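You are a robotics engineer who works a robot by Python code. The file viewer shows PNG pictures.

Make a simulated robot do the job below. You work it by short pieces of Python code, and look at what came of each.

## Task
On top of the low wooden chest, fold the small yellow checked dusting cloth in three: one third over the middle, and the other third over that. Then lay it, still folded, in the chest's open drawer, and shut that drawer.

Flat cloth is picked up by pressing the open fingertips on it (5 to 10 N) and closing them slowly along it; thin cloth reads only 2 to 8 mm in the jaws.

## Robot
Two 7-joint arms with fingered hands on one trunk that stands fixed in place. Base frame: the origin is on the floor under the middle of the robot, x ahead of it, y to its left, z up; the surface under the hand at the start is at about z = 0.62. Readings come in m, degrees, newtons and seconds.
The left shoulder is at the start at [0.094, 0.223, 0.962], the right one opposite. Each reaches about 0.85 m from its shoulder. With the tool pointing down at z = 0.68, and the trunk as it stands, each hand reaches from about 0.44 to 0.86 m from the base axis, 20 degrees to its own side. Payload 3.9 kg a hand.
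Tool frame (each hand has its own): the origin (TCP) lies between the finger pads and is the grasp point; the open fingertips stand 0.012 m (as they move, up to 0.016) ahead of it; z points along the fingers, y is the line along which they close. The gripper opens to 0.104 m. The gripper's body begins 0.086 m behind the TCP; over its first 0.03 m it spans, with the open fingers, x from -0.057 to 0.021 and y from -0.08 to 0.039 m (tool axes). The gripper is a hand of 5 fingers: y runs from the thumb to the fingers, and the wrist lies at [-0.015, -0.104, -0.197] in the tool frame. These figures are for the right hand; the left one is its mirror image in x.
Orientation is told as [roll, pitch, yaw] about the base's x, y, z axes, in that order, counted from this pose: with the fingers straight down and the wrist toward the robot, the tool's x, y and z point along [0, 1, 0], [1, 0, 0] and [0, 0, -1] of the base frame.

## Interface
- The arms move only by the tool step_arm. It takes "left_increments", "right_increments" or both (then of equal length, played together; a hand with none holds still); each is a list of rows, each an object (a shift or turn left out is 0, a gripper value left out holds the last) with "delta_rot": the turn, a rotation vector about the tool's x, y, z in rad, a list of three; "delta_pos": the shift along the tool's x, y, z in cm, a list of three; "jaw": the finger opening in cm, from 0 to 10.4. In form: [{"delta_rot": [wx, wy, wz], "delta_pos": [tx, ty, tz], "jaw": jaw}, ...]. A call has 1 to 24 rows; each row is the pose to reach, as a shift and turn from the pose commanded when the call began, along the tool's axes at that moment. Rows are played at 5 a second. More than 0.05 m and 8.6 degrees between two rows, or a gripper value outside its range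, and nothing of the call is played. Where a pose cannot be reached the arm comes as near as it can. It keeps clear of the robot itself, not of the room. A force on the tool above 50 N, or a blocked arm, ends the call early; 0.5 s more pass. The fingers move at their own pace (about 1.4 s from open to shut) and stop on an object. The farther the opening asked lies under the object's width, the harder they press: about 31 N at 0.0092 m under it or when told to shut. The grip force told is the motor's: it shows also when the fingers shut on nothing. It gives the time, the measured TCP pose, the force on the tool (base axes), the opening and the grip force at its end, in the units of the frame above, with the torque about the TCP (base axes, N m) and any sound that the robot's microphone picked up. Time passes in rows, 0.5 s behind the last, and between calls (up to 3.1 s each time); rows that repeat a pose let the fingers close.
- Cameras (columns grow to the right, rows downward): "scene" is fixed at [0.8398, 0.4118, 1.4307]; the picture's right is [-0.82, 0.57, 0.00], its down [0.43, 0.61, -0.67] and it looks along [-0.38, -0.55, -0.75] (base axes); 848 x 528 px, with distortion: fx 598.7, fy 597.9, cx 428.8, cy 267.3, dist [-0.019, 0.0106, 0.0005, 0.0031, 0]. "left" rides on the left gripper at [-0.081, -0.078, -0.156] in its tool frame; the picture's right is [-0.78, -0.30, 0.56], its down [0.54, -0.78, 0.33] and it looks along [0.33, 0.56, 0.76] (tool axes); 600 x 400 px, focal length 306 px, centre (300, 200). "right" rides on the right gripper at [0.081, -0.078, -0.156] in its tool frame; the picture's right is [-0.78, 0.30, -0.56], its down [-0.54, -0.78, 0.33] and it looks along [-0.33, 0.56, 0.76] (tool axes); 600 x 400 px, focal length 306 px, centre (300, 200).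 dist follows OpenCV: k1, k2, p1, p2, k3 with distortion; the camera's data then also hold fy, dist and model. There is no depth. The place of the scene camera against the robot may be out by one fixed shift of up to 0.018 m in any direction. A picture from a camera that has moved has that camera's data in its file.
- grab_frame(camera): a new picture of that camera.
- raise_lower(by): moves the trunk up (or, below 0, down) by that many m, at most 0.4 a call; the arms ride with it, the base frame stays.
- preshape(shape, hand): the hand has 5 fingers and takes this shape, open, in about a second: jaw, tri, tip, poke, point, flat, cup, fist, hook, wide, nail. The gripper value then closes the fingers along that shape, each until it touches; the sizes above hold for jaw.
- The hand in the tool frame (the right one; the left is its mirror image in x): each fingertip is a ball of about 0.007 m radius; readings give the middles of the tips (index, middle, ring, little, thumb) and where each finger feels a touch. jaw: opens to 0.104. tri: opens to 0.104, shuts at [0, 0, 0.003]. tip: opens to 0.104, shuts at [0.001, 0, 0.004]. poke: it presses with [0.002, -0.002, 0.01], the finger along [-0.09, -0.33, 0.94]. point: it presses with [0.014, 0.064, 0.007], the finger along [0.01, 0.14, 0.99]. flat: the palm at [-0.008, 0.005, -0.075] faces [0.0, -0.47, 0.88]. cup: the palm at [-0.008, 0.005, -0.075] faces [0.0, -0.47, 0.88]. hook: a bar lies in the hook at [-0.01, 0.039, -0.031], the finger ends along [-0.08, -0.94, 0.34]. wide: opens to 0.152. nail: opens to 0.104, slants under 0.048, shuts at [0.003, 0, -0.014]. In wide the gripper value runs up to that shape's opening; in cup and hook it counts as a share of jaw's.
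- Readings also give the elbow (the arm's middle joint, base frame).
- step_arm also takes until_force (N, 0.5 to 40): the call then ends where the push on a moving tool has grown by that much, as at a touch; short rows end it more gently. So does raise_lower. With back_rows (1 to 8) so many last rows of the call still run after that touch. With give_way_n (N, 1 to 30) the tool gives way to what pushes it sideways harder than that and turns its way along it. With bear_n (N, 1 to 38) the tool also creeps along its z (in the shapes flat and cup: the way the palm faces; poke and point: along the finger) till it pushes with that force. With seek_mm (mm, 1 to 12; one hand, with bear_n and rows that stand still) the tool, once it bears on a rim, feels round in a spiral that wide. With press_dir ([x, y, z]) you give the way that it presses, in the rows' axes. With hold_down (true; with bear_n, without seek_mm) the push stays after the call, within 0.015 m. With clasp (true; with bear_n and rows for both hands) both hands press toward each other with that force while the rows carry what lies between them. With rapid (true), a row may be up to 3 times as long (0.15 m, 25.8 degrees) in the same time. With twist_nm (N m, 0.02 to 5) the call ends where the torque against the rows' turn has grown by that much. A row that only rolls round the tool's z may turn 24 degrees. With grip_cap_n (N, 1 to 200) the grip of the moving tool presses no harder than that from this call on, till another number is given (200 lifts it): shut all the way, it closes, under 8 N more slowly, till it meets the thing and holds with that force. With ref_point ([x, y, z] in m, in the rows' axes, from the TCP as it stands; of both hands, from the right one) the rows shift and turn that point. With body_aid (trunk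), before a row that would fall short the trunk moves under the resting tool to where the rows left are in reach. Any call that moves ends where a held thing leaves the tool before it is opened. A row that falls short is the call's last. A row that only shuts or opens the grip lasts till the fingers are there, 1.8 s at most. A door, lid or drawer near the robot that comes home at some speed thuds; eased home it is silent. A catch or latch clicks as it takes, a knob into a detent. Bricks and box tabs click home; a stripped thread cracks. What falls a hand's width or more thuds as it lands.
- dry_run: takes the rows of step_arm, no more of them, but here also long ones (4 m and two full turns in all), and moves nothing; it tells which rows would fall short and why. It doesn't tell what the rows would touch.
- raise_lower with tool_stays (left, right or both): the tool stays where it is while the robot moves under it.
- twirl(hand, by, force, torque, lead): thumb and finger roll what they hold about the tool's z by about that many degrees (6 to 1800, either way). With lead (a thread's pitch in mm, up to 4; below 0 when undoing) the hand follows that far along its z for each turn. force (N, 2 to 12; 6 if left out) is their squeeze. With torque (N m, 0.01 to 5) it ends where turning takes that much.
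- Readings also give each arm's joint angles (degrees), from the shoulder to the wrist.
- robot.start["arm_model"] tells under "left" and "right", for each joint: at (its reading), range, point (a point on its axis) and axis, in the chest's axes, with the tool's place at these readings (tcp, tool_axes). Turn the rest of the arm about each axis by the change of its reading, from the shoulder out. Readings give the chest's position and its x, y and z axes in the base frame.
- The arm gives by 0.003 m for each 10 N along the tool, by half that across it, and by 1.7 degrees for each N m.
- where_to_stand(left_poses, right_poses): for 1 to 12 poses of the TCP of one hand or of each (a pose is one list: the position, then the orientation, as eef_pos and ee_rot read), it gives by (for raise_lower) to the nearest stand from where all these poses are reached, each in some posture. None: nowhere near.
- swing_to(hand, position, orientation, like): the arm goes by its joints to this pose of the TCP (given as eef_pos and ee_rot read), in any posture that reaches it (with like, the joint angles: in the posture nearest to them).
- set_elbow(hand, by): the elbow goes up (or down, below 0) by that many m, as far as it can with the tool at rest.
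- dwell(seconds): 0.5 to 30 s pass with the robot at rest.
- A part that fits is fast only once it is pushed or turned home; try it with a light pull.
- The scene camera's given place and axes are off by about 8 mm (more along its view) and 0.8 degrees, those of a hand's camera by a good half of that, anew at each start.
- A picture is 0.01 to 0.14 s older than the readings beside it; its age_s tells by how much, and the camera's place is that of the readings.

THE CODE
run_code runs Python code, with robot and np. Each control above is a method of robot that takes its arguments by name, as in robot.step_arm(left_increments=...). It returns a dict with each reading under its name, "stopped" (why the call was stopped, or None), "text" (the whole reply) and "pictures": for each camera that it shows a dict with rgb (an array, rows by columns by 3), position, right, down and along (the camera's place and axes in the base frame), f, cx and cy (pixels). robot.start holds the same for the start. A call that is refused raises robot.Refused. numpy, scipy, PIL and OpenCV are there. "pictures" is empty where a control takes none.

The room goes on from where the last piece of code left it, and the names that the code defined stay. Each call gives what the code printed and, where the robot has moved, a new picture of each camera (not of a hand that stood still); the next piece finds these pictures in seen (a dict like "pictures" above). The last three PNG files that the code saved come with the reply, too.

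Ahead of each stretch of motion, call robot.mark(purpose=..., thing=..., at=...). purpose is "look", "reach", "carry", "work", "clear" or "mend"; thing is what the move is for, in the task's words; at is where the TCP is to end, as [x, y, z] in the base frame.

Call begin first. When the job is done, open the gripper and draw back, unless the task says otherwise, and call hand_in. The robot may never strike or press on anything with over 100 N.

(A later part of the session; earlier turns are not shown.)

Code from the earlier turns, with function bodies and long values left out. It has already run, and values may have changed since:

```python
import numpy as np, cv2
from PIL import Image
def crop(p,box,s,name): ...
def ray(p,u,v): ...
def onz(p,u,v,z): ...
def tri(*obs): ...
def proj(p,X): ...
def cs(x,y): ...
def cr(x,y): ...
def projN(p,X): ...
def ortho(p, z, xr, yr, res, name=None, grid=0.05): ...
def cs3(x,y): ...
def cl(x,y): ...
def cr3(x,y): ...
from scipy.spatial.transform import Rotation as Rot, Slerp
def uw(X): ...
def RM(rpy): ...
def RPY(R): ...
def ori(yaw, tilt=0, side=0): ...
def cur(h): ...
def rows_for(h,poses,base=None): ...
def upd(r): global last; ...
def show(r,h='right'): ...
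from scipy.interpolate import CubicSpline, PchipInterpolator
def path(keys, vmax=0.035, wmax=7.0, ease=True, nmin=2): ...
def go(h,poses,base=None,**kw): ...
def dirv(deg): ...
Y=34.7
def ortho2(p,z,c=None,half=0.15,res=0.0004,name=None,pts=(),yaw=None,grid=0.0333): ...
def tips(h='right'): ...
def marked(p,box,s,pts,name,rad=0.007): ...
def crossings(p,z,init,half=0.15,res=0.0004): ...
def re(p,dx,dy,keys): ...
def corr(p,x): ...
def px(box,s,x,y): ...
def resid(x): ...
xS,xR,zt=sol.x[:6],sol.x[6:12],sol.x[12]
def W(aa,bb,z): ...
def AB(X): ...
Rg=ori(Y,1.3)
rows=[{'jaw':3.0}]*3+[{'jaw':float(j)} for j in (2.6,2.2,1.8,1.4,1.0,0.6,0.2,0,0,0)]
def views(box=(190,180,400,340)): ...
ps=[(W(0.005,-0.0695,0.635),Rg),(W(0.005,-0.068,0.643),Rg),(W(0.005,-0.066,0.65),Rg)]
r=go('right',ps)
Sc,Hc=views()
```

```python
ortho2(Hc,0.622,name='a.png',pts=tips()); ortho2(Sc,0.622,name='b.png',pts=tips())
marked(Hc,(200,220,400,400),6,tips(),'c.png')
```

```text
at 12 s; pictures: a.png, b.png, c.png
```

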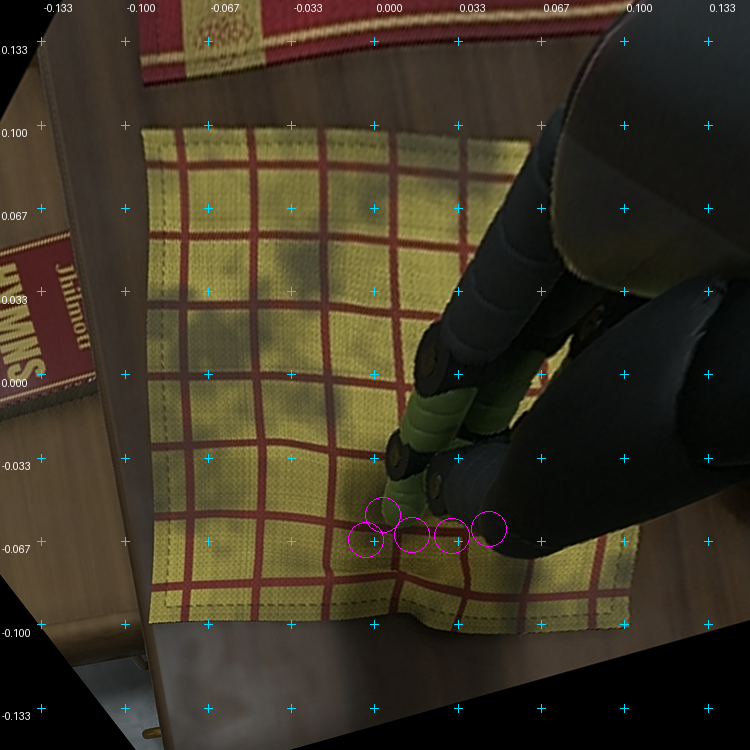

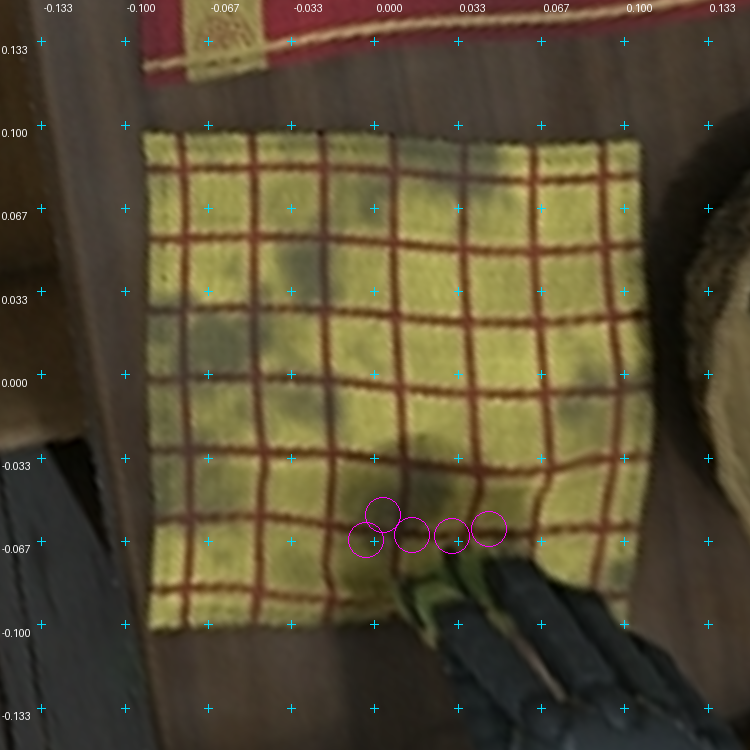

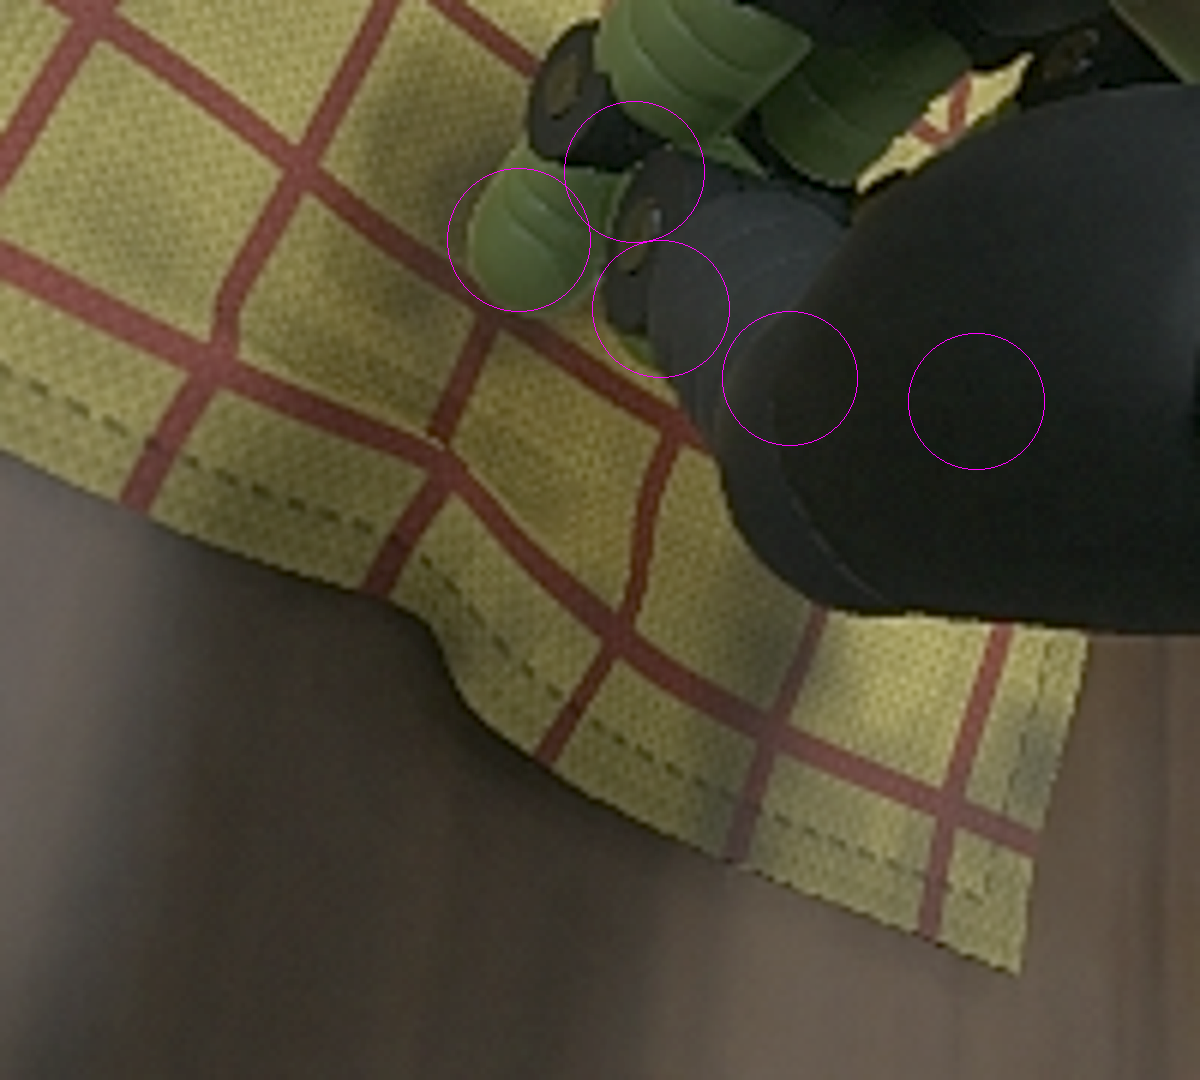

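```python
robot.mark(purpose='mend',thing='yellow checked dusting cloth',at=W(0.005,-0.070,0.632).tolist())
ps=[(W(0.005,-0.068,0.648),Rg,3.4),(W(0.005,-0.070,0.643),Rg,3.4),(W(0.005,-0.070,0.638),Rg,3.4),(W(0.005,-0.070,0.633),Rg,3.4)]
r=go('right',ps,grip_cap_n=9); show(r); print(AB(r['right_eef_pos']))
rows=[{'jaw':3.4}]*3+[{'jaw':float(j)} for j in (3.0,2.6,2.2,1.8,1.4,1.0,0.6)]
r=upd(robot.step_arm(right_increments=rows,bear_n=7)); show(r); print(AB(r['right_eef_pos']))
Sc,Hc=views()
marked(Hc,(200,200,400,380),6,tips(),'c.png')
```

```text
t 13.0 stopped None
   right_eef_pos [0.5686, -0.4054, 0.6333]
   right_ee_rot [0.0, -1.2, 34.8]
   right_wrist_force [0.4, 0.3, 2.5]
   right_wrist_torque [-0.01, 0.1, -0.01]
   right_grip_width 0.0333
   right_finger_force 0.0
   right_shape jaw
   right_fingertips [[0.0067, 0.0242, 0.0045], [-0.0109, 0.0237, 0.0036], [-0.0264, 0.0239, 0.0003], [-0.0421, 0.0265, -0.0116], [0.0004, -0.0247, 0.0029]]
   right_joint angles [-54.3, 113.2, 39.2, 86.9, 133.3, -24.3, -47.2]
   right joints allow a turn about the tool's z of [30.0, -60.0]
   trunk travel left (down, up) [-0.1, 0.291]
   chest position [0.0585, -0.0007, 0.9725]
[ 0.0061 -0.0692  0.6333]
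t 16.4 stopped None
   right_eef_pos [0.5708, -0.4046, 0.6315]
   right_ee_rot [-0.1, -1.7, 34.7]
   right_wrist_force [0.6, 0.3, 7.0]
   right_mean force [0.16, 0.49, 5.63]
   right_wrist_torque [0.04, -0.08, 0.01]
   right_grip_width 0.0118
   right_finger_force 9.0
   right_shape jaw
   right_fingertips [[0.0059, 0.0108, 0.0027], [-0.0106, 0.0112, 0.0035], [-0.0276, 0.0086, 0.0003], [-0.0431, 0.0116, -0.0121], [0.0005, -0.0025, 0.0002]]
   right_joint angles [-55.5, 113.3, 40.1, 86.5, 134.1, -23.8, -48.2]
   right joints allow a turn about the tool's z of [30.0, -50.0]
   trunk travel left (down, up) [-0.1, 0.291]
   chest position [0.0585, -0.0018, 0.9733]
[ 0.0067 -0.0669  0.6315]
at 16 s; pictures: scene, right, a.png, b.png, c.png
```

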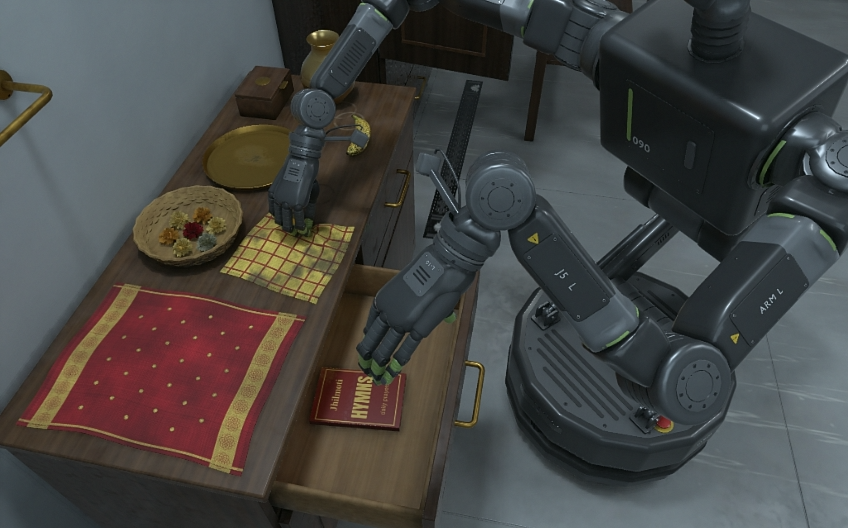

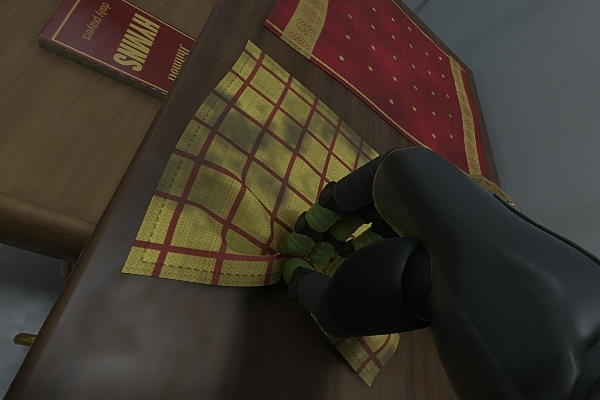

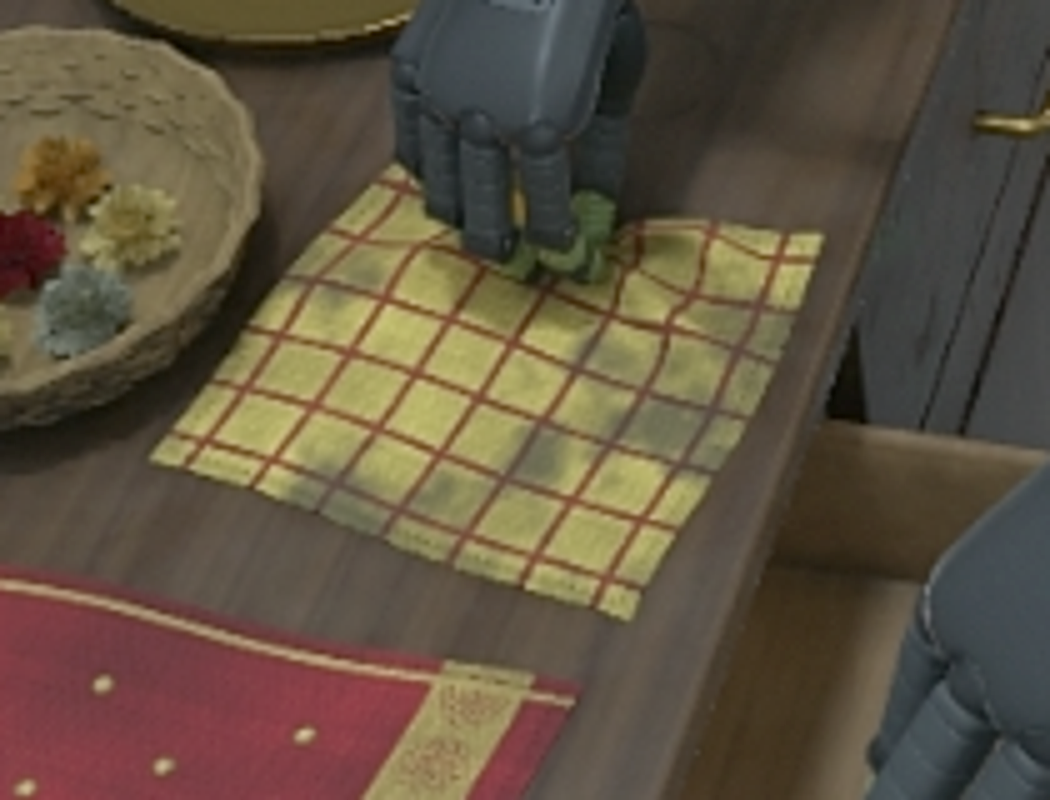

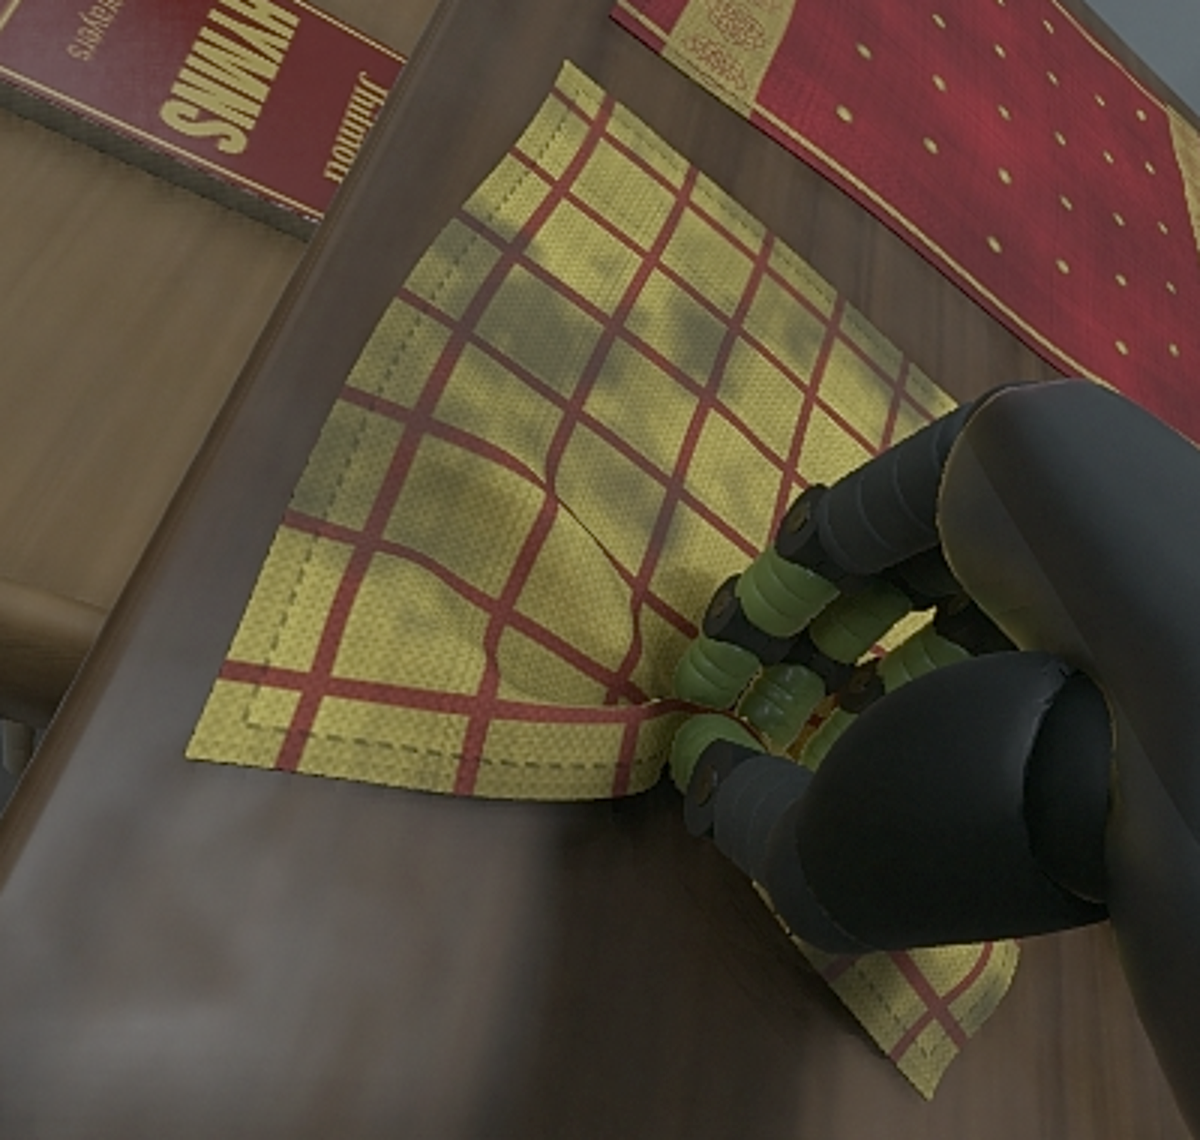

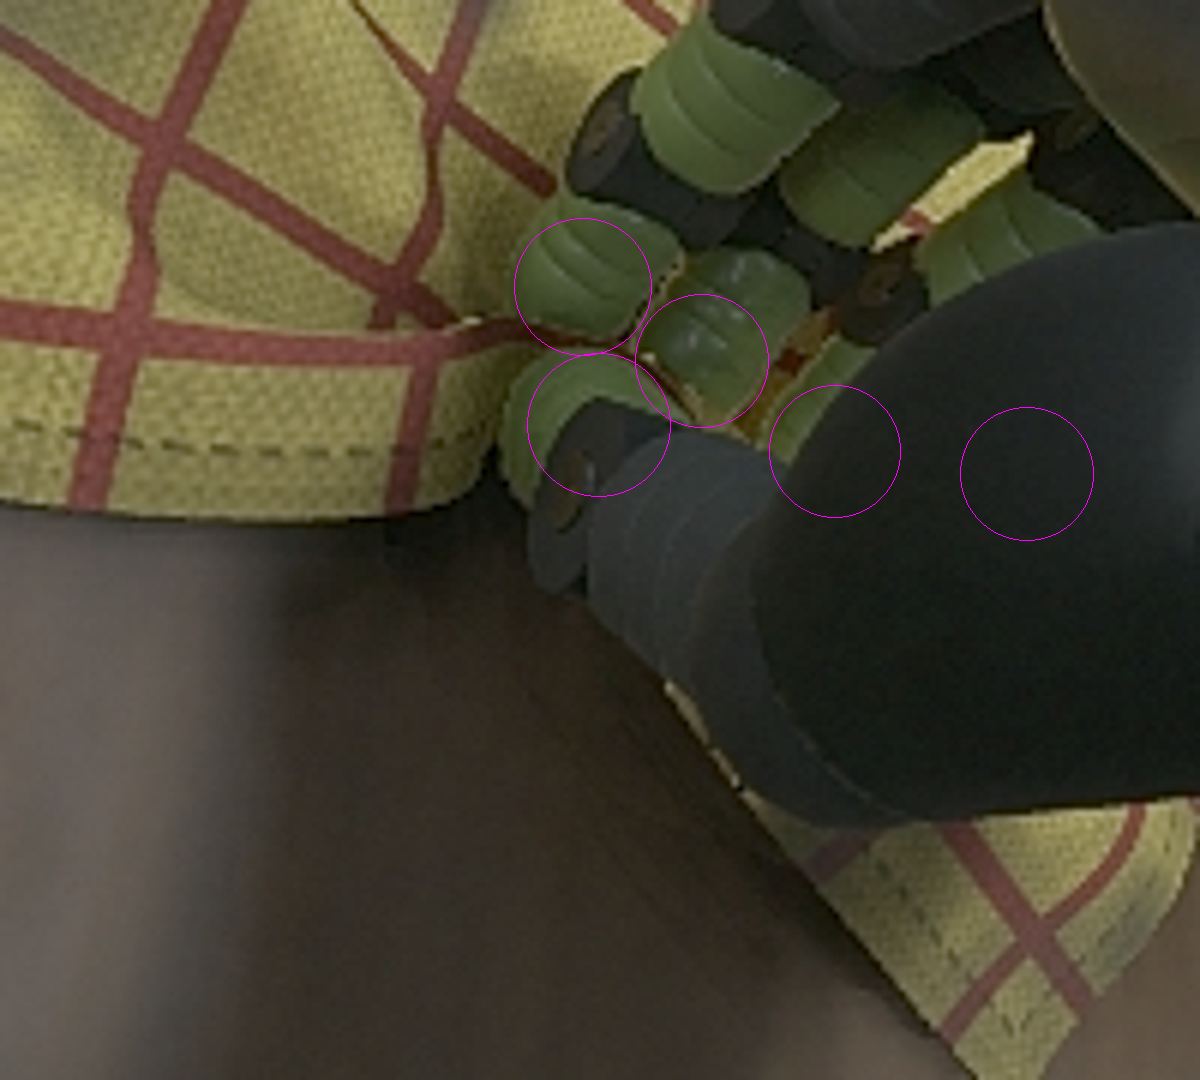

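```python
ortho2(Sc,0.622,name='c.png',pts=tips())
robot.mark(purpose='work',thing='yellow checked dusting cloth',at=W(0.006,-0.035,0.688).tolist())
p0,Rc=cur('right'); base=(p0-np.array([0,0,0.002]),Rc)
ps=path([(p0,Rc,0.6),(W(0.006,-0.064,0.655),ori(Y,-2),0.6),(W(0.006,-0.052,0.677),ori(Y,-8),0.6),(W(0.006,-0.035,0.688),ori(Y,-15),0.6)],vmax=0.012,wmax=4)
r=go('right',[q[:2] for q in ps],base=base); show(r); print(AB(r['right_eef_pos']))
Sc,Hc=views()
```

```text
t 18.5 stopped None
   right_eef_pos [0.5948, -0.3865, 0.6844]
   right_ee_rot [0.1, 15.2, 34.8]
   right_wrist_force [-0.7, -0.1, -0.6]
   right_wrist_torque [-0.01, 0.0, -0.01]
   right_grip_width 0.005
   right_finger_force 2.0
   right_shape jaw
   right_fingertips [[0.0063, 0.0096, 0.0039], [-0.0118, 0.0087, 0.0027], [-0.0273, 0.0065, 0.0], [-0.0432, 0.008, -0.0119], [0.0005, -0.005, 0.0023]]
   right_joint angles [-45.1, 130.2, 31.9, 79.2, 129.8, -40.3, -30.0]
   right joints allow a turn about the tool's z of [30.0, -50.0]
   trunk travel left (down, up) [-0.1, 0.291]
   chest position [0.0598, -0.0012, 0.9728]
[ 0.0055 -0.0369  0.6844]
at 19 s; pictures: scene, right, c.png, a.png, b.png
```

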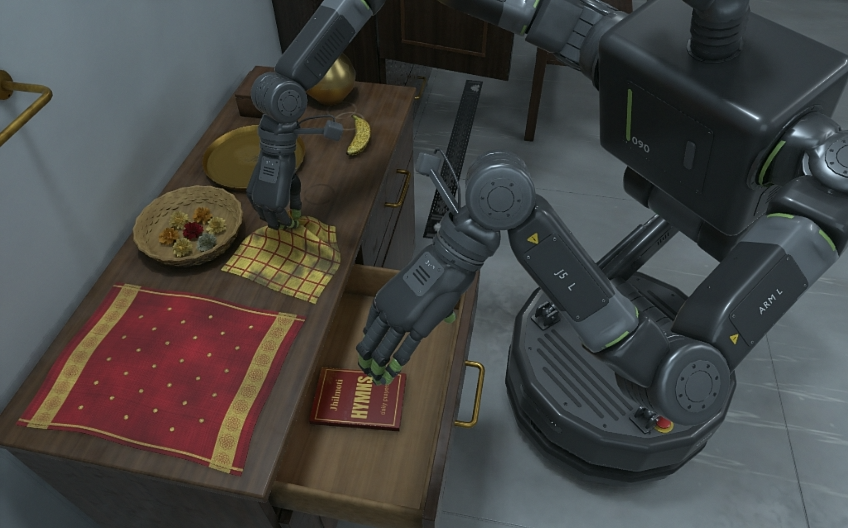

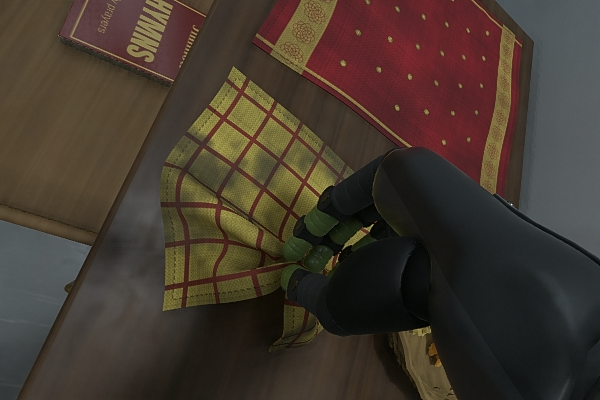

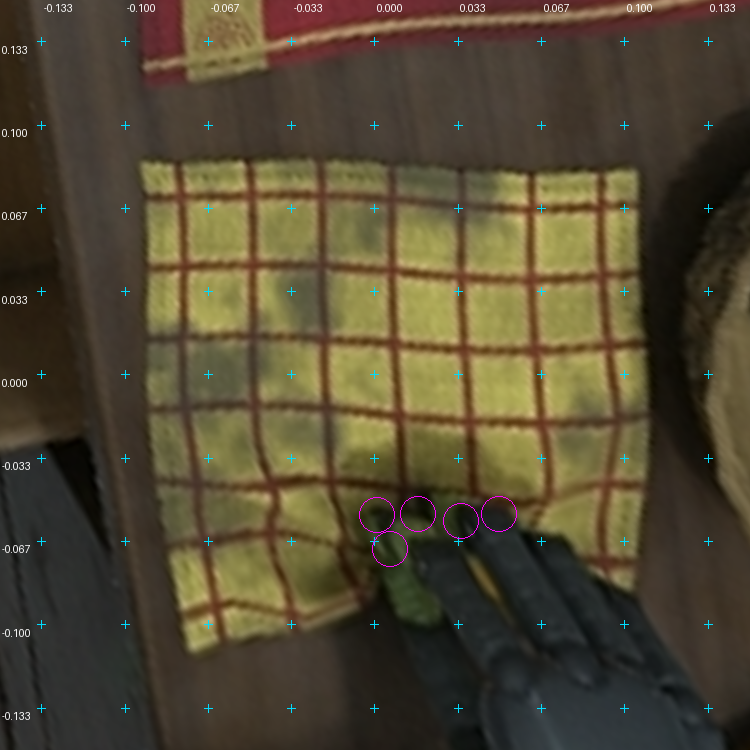

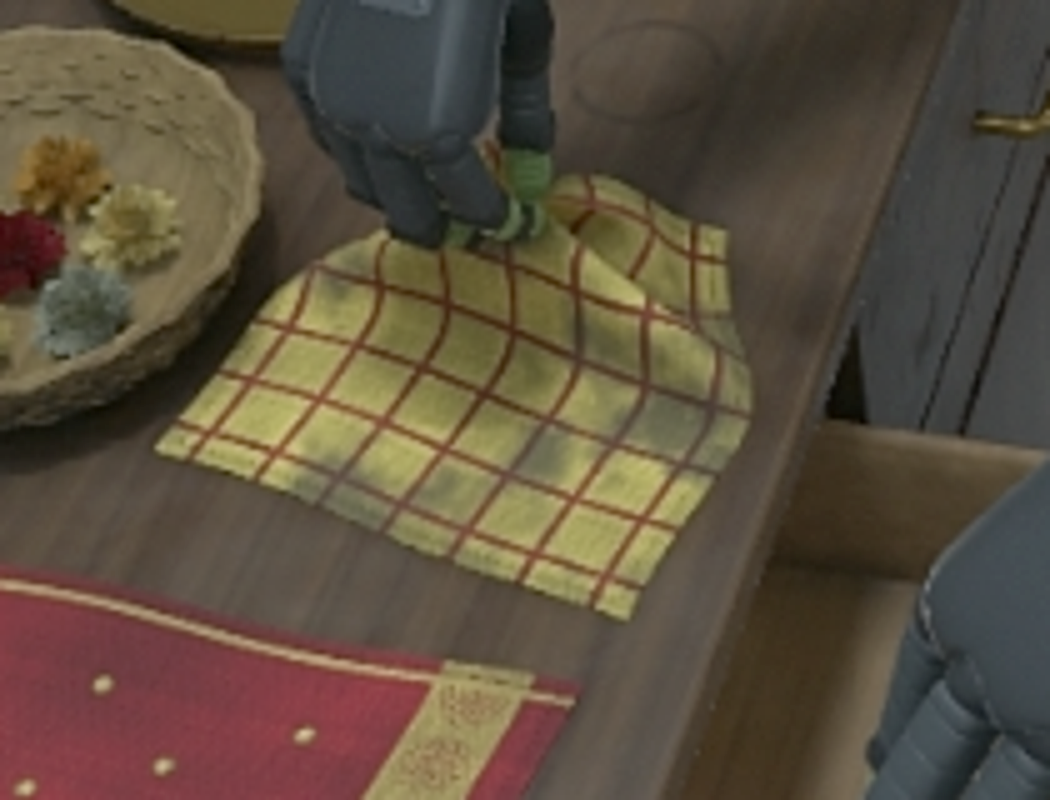

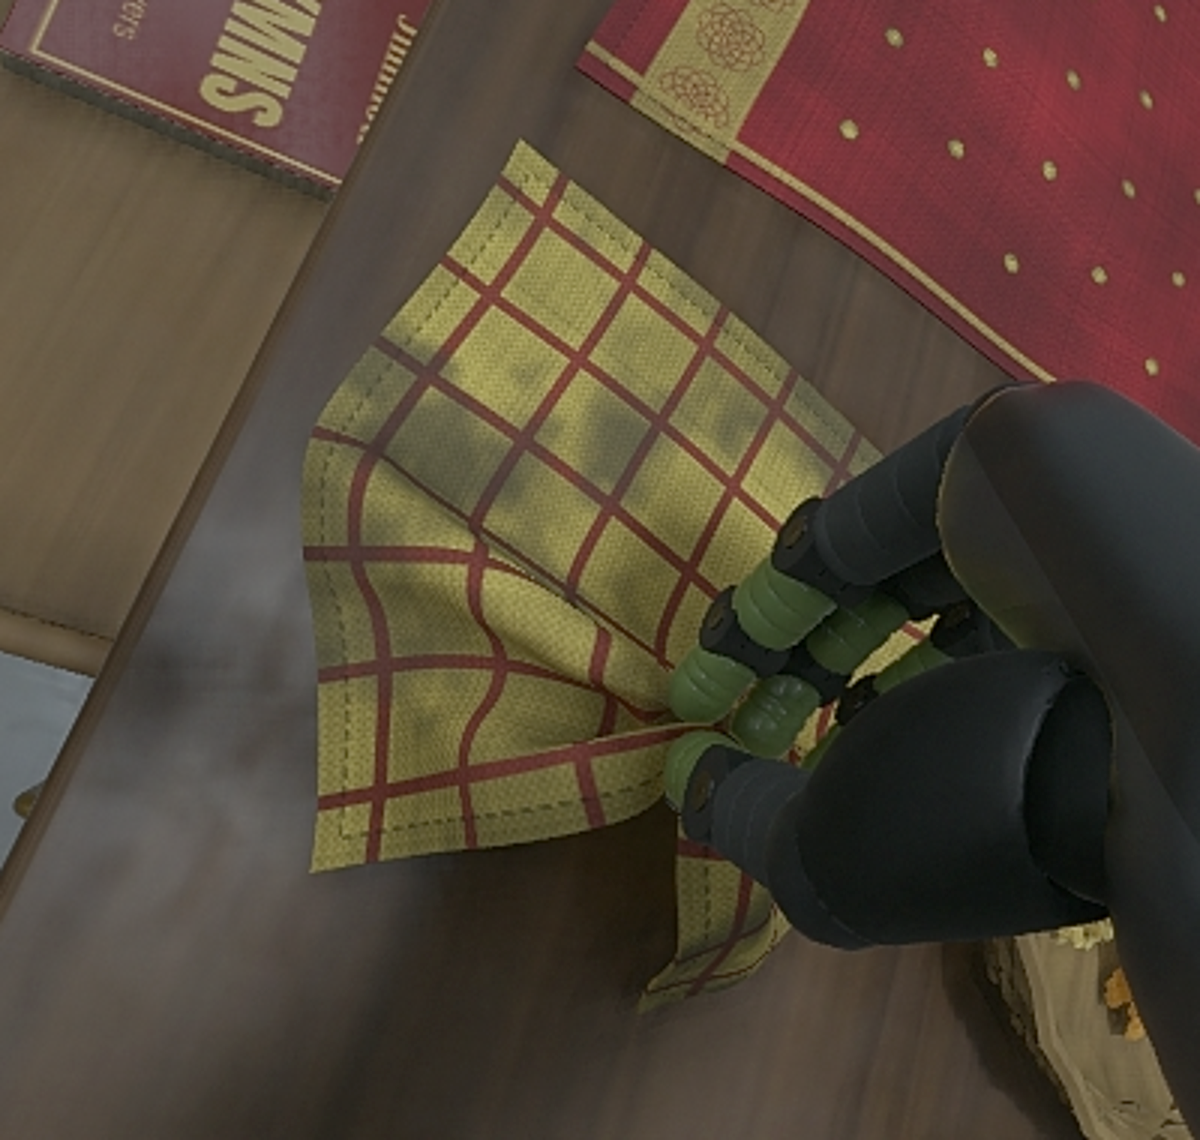

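```python
import time,os
print(os.cpu_count())
S2,H2=Sc,Hc
def cs5(p,x,y): return (p,190+x/5-0.5,180+y/5-0.5)
def ch3(p,x,y): return (p,60+x/3-0.5,20+y/3-0.5)
obs={'near-right corner':((727,230),(311,872)),'(0,6)':((696,256),(378,795)),'(1,6)':((649,226),(465,779)),'(2,6)':((596,203),(583,753)),
'(0,5)':((699,312),(385,667)),'(0,4)':((715,348),(355,553)),'(0,3)':((718,407),(372,453)),'(1,4)':((648,314),(480,560)),'(1,3)':((643,385),(480,522)),'(2,3)':((577,365),(570,595)),'(0,2)':((691,459),(430,378)),'(1,2)':((613,440),(524,441))}
for k,(s,h) in obs.items():
    X,e=tri(cs5(S2,*s),ch3(H2,*h)); print(k,AB(X),e)
print('far corner',AB(onz(*ch3(H2,640,1008),0.623)))
for nm,pp in {'near-right':W(-0.08,-0.09,0.633),'over':W(-0.08,0.01,0.64),'near-left':W(-0.08,0.07,0.633)}.items():
    for yaw,tilt,side in [(34.7,0,0),(-10,0,0),(-10,20,0),(-55,0,0),(-55,20,0),(-100,0,0)]:
        tx=robot.dry_run(left_increments=rows_for('left',[(pp+[0,0,0.1],ori(yaw,tilt,side)),(pp,ori(yaw,tilt,side))]))['text']
        print(nm,yaw,tilt,tx.split('left fingertips')[0][:300].replace('\n',' | '))
```

```text
2
near-right corner [-0.0412 -0.0953  0.6271] [0.0002, 0.0002]
(0,6) [-0.0381 -0.0756  0.6302] [0.0001, 0.0001]
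(1,6) [-0.0279 -0.0643  0.6529] [0.0005, 0.0005]
(2,6) [-0.0155 -0.0503  0.6734] [0.0003, 0.0003]
(0,5) [-0.0516 -0.051   0.6283] [0.0002, 0.0002]
(0,4) [-0.0698 -0.0325  0.6339] [0.001, 0.001]
(0,3) [-0.08   -0.0105  0.6282] [0.0003, 0.0003]
(1,4) [-0.0488 -0.0236  0.6528] [0.0004, 0.0004]
(1,3) [-0.0502 -0.0104  0.6284] [0.0005, 0.0005]
(2,3) [-0.0208 -0.0131  0.6249] [0.0007, 0.0007]
(0,2) [-0.0798  0.0135  0.6249] [0.0012, 0.0012]
(1,2) [-0.0509  0.0147  0.6246] [0.0008, 0.0008]
far corner [ 0.0474 -0.0933  0.623 ]
near-right 34.7 0 left hand would fall short: row 1, 2 (row 1: joint 2 at its end (1 is at the shoulder); short by 0.158 m and 13.0 degrees; no clear posture reaches the last pose from here; with body_aid the robot looks for a place from which the rows are in reach) | 
near-right -10 0 left hand would fall short: row 1, 2 (row 1: joint 2 at its end (1 is at the shoulder); short by 0.098 m and 2.0 degrees; no clear posture reaches the last pose from here; it does with the tool turned by [-30.0, 5.0, 0.0] degrees about the base axes; with body_aid the robot looks for a place from wh
near-right -10 20 left hand would fall short: row 1, 2 (row 1: joint 2 at its end (1 is at the shoulder); short by 0.086 m and 4.0 degrees; no clear posture reaches the last pose from here; it does with the tool turned by [-28.0, 5.0, -10.0] degrees about the base axes; with body_aid the robot looks for a place from 
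near-right -55 0 left hand would fall short: row 1, 2 (row 1: joint 2 at its end (1 is at the shoulder); short by 0.039 m and 5.0 degrees; no clear posture reaches the last pose from here; it does with the tool turned by [-12.0, -9.0, 0.0] degrees about the base axes; with body_aid the robot looks for a place from w
near-right -55 20 every row is in reach | 
near-right -100 0 left hand would fall short: row 1, 2 (row 1: joint 2 at its end (1 is at the shoulder); short by 0.049 m and 11.0 degrees; no clear posture reaches the last pose from here; it does with the tool turned by [-25.0, -17.0, 0.0] degrees about the base axes; with body_aid the robot looks for a place from
over 34.7 0 left hand would fall short: row 1, 2 (row 1: joint 2 at its end (1 is at the shoulder); short by 0.112 m and 11.0 degrees; no clear posture reaches the last pose from here; with body_aid the robot looks for a place from which the rows are in reach) | 
over -10 0 left hand would fall short: row 1, 2 (row 1: joint 2 at its end (1 is at the shoulder); short by 0.049 m and 1.0 degrees; no clear posture reaches the last pose from here; it does with the tool turned by [-25.0, -17.0, 0.0] degrees about the base axes; with body_aid the robot looks for a place from 
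over -10 20 left hand would fall short: row 1, 2 (row 1: joint 2 at its end (1 is at the shoulder); short by 0.023 m and 1.0 degrees; no clear posture reaches the last pose from here; it does with the tool turned by [-12.0, -9.0, -4.0] degrees about the base axes; with body_aid the robot looks for a place from 
over -55 0 left hand would fall short: row 1, 2 (row 1: joint 2 at its end (1 is at the shoulder); short by 0.006 m and 1.0 degrees; the last pose is in reach with the trunk moved by -0.05 m; with body_aid the robot looks for a place from which the rows are in reach) | 
over -55 20 every row is in reach | 
over -100 0 left hand would fall short: row 1, 2 (row 1: joint 2 at its end (1 is at the shoulder); short by 0.044 m and 12.0 degrees; no clear posture reaches the last pose from here; with body_aid the robot looks for a place from which the rows are in reach) | 
near-left 34.7 0 left hand would fall short: row 1, 2 (row 1: joint 2 at its end (1 is at the shoulder); short by 0.095 m and 10.0 degrees; no clear posture reaches the last pose from here; with body_aid the robot looks for a place from which the rows are in reach) | 
near-left -10 0 left hand would fall short: row 1, 2 (row 1: joint 2 at its end (1 is at the shoulder); short by 0.033 m and 1.0 degrees; no clear posture reaches the last pose from here; it does with the tool turned by [-25.0, -17.0, 0.0] degrees about the base axes; with body_aid the robot looks for a place from 
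near-left -10 20 left hand would fall short: row 2 (row 2: joint 2 at its end (1 is at the shoulder); short by 0.055 m and 0.0 degrees; the last pose is in reach with the trunk moved by -0.05 m; with body_aid the robot looks for a place from which the rows are in reach) | 
near-left -55 0 left hand would fall short: row 1, 2 (row 1: joint 2 at its end (1 is at the shoulder); short by 0.006 m and 1.0 degrees; the last pose is in reach with the trunk moved by -0.05 m; with body_aid the robot looks for a place from which the rows are in reach) | 
near-left -55 20 every row is in reach | 
near-left -100 0 left hand would fall short: row 1, 2 (row 1: joint 2 at its end (1 is at the shoulder); short by 0.053 m and 16.0 degrees; no clear posture reaches the last pose from here; with body_aid the robot looks for a place from which the rows are in reach) |
at 19 s; pictures: scene
```

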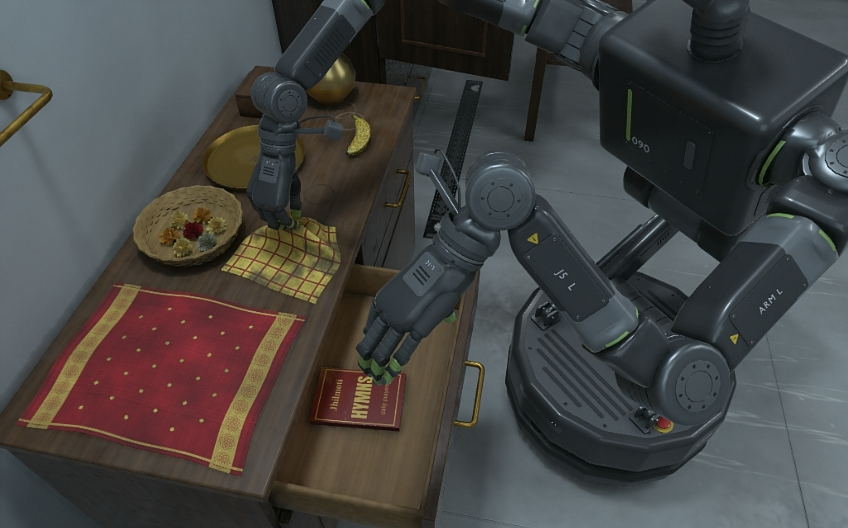

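```python
import shutil, importlib.util, scipy
print([ (x,shutil.which(x)) for x in ('gcc','cc','g++','clang')], [(m,importlib.util.find_spec(m) is not None) for m in ('numba','matplotlib')], np.__version__, scipy.__version__)
```

```text
[('gcc', None), ('cc', None), ('g++', None), ('clang', None)] [('numba', False), ('matplotlib', False)] 2.3.5 1.16.1
at 19 s; pictures: none, as the robot has not moved
```

```python
src='''
import numpy as np, copy
from scipy.spatial import cKDTree
import scipy.sparse as sp
from PIL import Image, ImageDraw
class Cloth:
    # x = a, y = b, z = height over the top. index (i along a, j along b)
    def __init__(s,N=15,c=0.008,mu=0.5,muc=0.5,o=(-0.093,-0.1),shear=0.15,L=0.2):
        s.N=N; h=s.h=L/(N-1); s.mu=mu; s.muc=muc
        I,J=np.meshgrid(range(N),range(N),indexing='ij'); s.uv=np.c_[I.ravel(),J.ravel()]*h
        s.x=np.c_[s.uv+np.array(o),np.full(N*N,0.001)]; s.v=np.zeros_like(s.x)
        id=s.id=lambda i,j:i*N+j
        T=[];E=[];K=[]
        for i in range(N):
            for j in range(N):
                if i<N-1:E.append((id(i,j),id(i+1,j)));K.append(1)
                if j<N-1:E.append((id(i,j),id(i,j+1)));K.append(1)
                if i<N-1 and j<N-1:
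                    p,q,r,t=id(i,j),id(i+1,j),id(i+1,j+1),id(i,j+1)
                    if (i+j)%2: T+=[(p,q,r),(p,r,t)];E.append((p,r))
                    else: T+=[(p,q,t),(q,r,t)];E.append((q,t))
                    K.append(shear)
        s.T=np.array(T);s.E=E=np.array(E);s.dt=5e-4;s.K=np.array(K)*0.2/s.dt**2*0.5
        s.l0=np.linalg.norm(s.x[E[:,0]]-s.x[E[:,1]],axis=1)
        m=len(E); s.D=sp.csr_matrix((np.r_[np.ones(m),-np.ones(m)],(np.r_[range(m),range(m)],np.r_[E[:,0],E[:,1]])),shape=(m,N*N)); s.Dt=s.D.T.tocsr()
        d2=sp.diags([1,-2,1],[0,1,2],shape=(N-2,N),dtype=float); d1=sp.diags([-1,1],[0,1],shape=(N-1,N),dtype=float); e=sp.eye(N)
        A=sp.kron(d2,e);B=sp.kron(e,d2);Cc=sp.kron(d1,d1)
        s.Q=((A.T@A+B.T@B+2*Cc.T@Cc)*9.81*c**3/h**4).tocsr()
        s.pins={}; s.th=0.003; s.floor=0.0
    def broad(s):
        x=s.x; cen=x[s.T].mean(1)
        M=cKDTree(x).sparse_distance_matrix(cKDTree(cen),s.h*0.85+s.th,output_type='ndarray')
        vi,ti=M['i'],M['j']; ok=np.linalg.norm(s.uv[vi]-s.uv[s.T[ti]].mean(1),axis=1)>1.7*s.h
        s.vi,s.tt=vi[ok],s.T[ti[ok]]
    def contact(s):
        x,v=s.x,s.v; F=np.zeros_like(x)
        if len(s.vi)==0: return F
        A=x[s.tt[:,0]];e1=x[s.tt[:,1]]-A;e2=x[s.tt[:,2]]-A;p=x[s.vi]-A
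        dot=lambda a,b:np.einsum('ij,ij->i',a,b)
        a,b,c,d,e=dot(e1,e1),dot(e1,e2),dot(e2,e2),dot(e1,p),dot(e2,p);det=a*c-b*b
        w=np.c_[np.zeros(len(a)),(c*d-b*e)/det,(a*e-b*d)/det];w[:,0]=1-w[:,1]-w[:,2]
        ok=w.min(1)>-0.1; w=np.clip(w,0,None);w/=w.sum(1)[:,None]
        r=p-w[:,1:2]*e1-w[:,2:3]*e2; dd=np.sqrt(dot(r,r))+1e-9; ok&=dd<s.th
        if not ok.any(): return F
        w,r,dd,vi,tt=w[ok],r[ok],dd[ok],s.vi[ok],s.tt[ok]; n=r/dd[:,None]
        rv=v[vi]-np.einsum('ij,ijk->ik',w,v[tt]); vn=dot(rv,n)
        fn=np.clip(4e4*(s.th-dd)-40*vn,0,None); vt=rv-vn[:,None]*n; sp_=np.sqrt(dot(vt,vt))+1e-9
        f=fn[:,None]*n-vt*(np.minimum(s.muc*fn,sp_*120)/sp_)[:,None]
        idx=np.r_[vi,tt.ravel()]; ff=np.r_[f,(-w[:,:,None]*f[:,None,:]).reshape(-1,3)]
        for k in range(3): F[:,k]=np.bincount(idx,ff[:,k],len(x))
        return F
    def run(s,T,pin=None):
        n=int(T/s.dt); dt=s.dt
        for k in range(n):
            if k%20==0: s.broad()
            if k%3==0: Fc=s.contact()
            d=s.D@s.x; l=np.sqrt(np.einsum('ij,ij->i',d,d)); u=d/l[:,None]
            dl=np.einsum('ij,ij->i',s.D@s.v,u)
            F=-(s.Dt@(u*(s.K*(l-s.l0)+s.K*dt*0.4*dl)[:,None]))-s.Q@(s.x+0.01*s.v)+Fc-6*s.v; F[:,2]-=9.81
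            s.v+=dt*F
            pen=(s.floor+0.001-s.x[:,2])/dt-s.v[:,2]; m=pen>0
            if m.any():
                s.v[m,2]+=pen[m]; vt=s.v[m,:2]; q=np.sqrt((vt**2).sum(1))+1e-12
                s.v[m,:2]=vt*np.clip(1-s.mu*pen[m]/q,0,1)[:,None]
            if pin is not None:
                ids,X=pin((k+1)/n); s.v[ids]=(X-s.x[ids])/dt
            s.x+=dt*s.v
    def copy(s):
        q=copy.copy(s); q.x=s.x.copy(); q.v=s.v.copy(); return q
    def draw(s,size=300,half=0.15,el=90,az=0,txt=''):
        el=np.radians(el);az=np.radians(az)
        r=np.array([np.cos(az),np.sin(az),0]);f=np.array([-np.sin(az)*np.cos(el),np.cos(az)*np.cos(el),-np.sin(el)]);u=np.cross(r,f)
        im=Image.new('RGB',(size,size),(70,55,45));d=ImageDraw.Draw(im);X=s.x[s.T]
        n=np.cross(X[:,1]-X[:,0],X[:,2]-X[:,0]);n/=np.linalg.norm(n,axis=1)[:,None];nf=n@f
        for t in np.argsort(-(X.mean(1)@f)):
            b=s.uv[s.T[t]].mean(0)[1]; col=np.array((90,200,90) if b<0.0667 else (230,210,70) if b<0.1333 else (90,160,240))*(0.5+0.5*abs(nf[t]))
            if nf[t]>0: col=col*0.6+np.array([100,0,30])
            d.polygon([(size/2+p@r/half*size/2,size/2-p@u/half*size/2) for p in X[t]],fill=tuple(int(c) for c in col),outline=(40,40,40))
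        d.text((3,3),txt); return im
def sheet(ims,cols,name):
    w,h=ims[0].size;rows=(len(ims)+cols-1)//cols;S=Image.new('RGB',(w*cols,h*rows))
    for k,im in enumerate(ims):S.paste(im,(k%cols*w,k//cols*h))
    S.save(name)
'''
exec(src)
def lerp_keys(keys):
    keys=np.array(keys,float); tt=np.linspace(0,1,len(keys)); f=PchipInterpolator(tt,keys); return f
def Rloc(tilt=0,yaw=0,side=0): return Rot.from_euler('yxz',[side,tilt,yaw],degrees=True).as_matrix()
def mover(ids,loc,keys):
    f=lerp_keys(keys); T=np.linspace(0,1,101); X=np.array([ (lambda k:k[:3]+loc@Rloc(*k[3:]).T)(f(t)) for t in T])
    def pin(t):
        i=min(int(t*100),99); w=t*100-i; return ids,X[i]*(1-w)+X[i+1]*w
    return pin
def tomover(cl,ids,X1):
    X0=cl.x[ids].copy(); return lambda t:(ids,X0+(X1-X0)*t)
meas={(0,0):(-0.0412,-0.0953,0.005),(1,1):(-0.0381,-0.0756,0.008),(3,1):(-0.0279,-0.0643,0.031),(5,1):(-0.0155,-0.0503,0.051),(1,3):(-0.0516,-0.051,0.006),(1,5):(-0.0698,-0.0325,0.012),(1,7):(-0.08,-0.0105,0.006),(3,5):(-0.0488,-0.0236,0.031),(3,7):(-0.0502,-0.0104,0.006),(5,7):(-0.0208,-0.0131,0.003),(14,0):(0.0474,-0.0933,0.001)}
def state1(c,mu,shear=0.15):
    cl=Cloth(c=c,mu=mu,o=(-0.093,-0.112),shear=shear); id=cl.id
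    ids=np.array([id(7,0),id(7,1),id(7,2),id(8,1)])
    loc=np.array([[0,-0.002,-0.010],[0,0.002,0.0035],[0.0,0.007,-0.0095],[0.0135,-0.002,0.002]])
    cl.x[[id(i,1) for i in range(15)],2]+=0.002
    cl.run(0.6,tomover(cl,ids,loc+[0.006,-0.067,0.011]))
    cl.run(1.0,mover(ids,loc,[(0.006,-0.067,0.011,0,0,0),(0.006,-0.064,0.032,-2,0,0),(0.006,-0.052,0.053,-8,0,0),(0.006,-0.037,0.0625,-15,0,0)]))
    X=cl.x[ids].copy(); cl.run(0.3,lambda t:(ids,X))
    return cl,ids,loc
ims=[];t0=time.time();ST={}
for c in (0.005,0.007,0.009,0.012):
  for mu in (0.4,0.8):
    cl,ids,loc=ST[c,mu]=state1(c,mu)
    err=np.array([cl.x[cl.id(*k)]-v for k,v in meas.items()])
    print(c,mu,np.sqrt((err**2).sum(1).mean()),cl.x[0],cl.x[cl.id(14,0)],cl.x[cl.id(7,14)],round(time.time()-t0))
    ims+=[cl.draw(txt=f'{c} {mu}'),cl.draw(el=45,az=180)]
sheet(ims,4,'a.png')
```

```text
0.005 0.4 0.01678353124435783 [-0.0416 -0.0783  0.001 ] [ 0.0484 -0.0727  0.001 ] [0.006  0.1053 0.001 ] 2
0.005 0.8 0.015904756677071707 [-0.033 -0.078  0.001] [ 0.0484 -0.0795  0.001 ] [0.0068 0.0961 0.001 ] 3
0.007 0.4 0.016509244166100764 [-0.0422 -0.0789  0.001 ] [ 0.05   -0.0737  0.001 ] [0.006  0.1055 0.001 ] 5
0.007 0.8 0.015800656678719785 [-0.0336 -0.0783  0.001 ] [ 0.046 -0.078  0.001] [0.0068 0.0962 0.001 ] 7
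0.009 0.4 0.0191497029466017 [-0.0387 -0.0737  0.001 ] [ 0.0516 -0.0749  0.001 ] [0.006  0.1056 0.001 ] 9
0.009 0.8 0.01512664119716571 [-0.0336 -0.0793  0.001 ] [ 0.0477 -0.0806  0.001 ] [0.0069 0.0964 0.001 ] 12
0.012 0.4 0.01760788693461063 [-0.044  -0.0789  0.001 ] [ 0.0555 -0.0784  0.001 ] [0.006  0.1062 0.001 ] 14
0.012 0.8 0.013610840762693406 [-0.037  -0.0839  0.001 ] [ 0.0498 -0.0841  0.001 ] [0.0071 0.0959 0.001 ] 16
at 19 s; pictures: a.png
```

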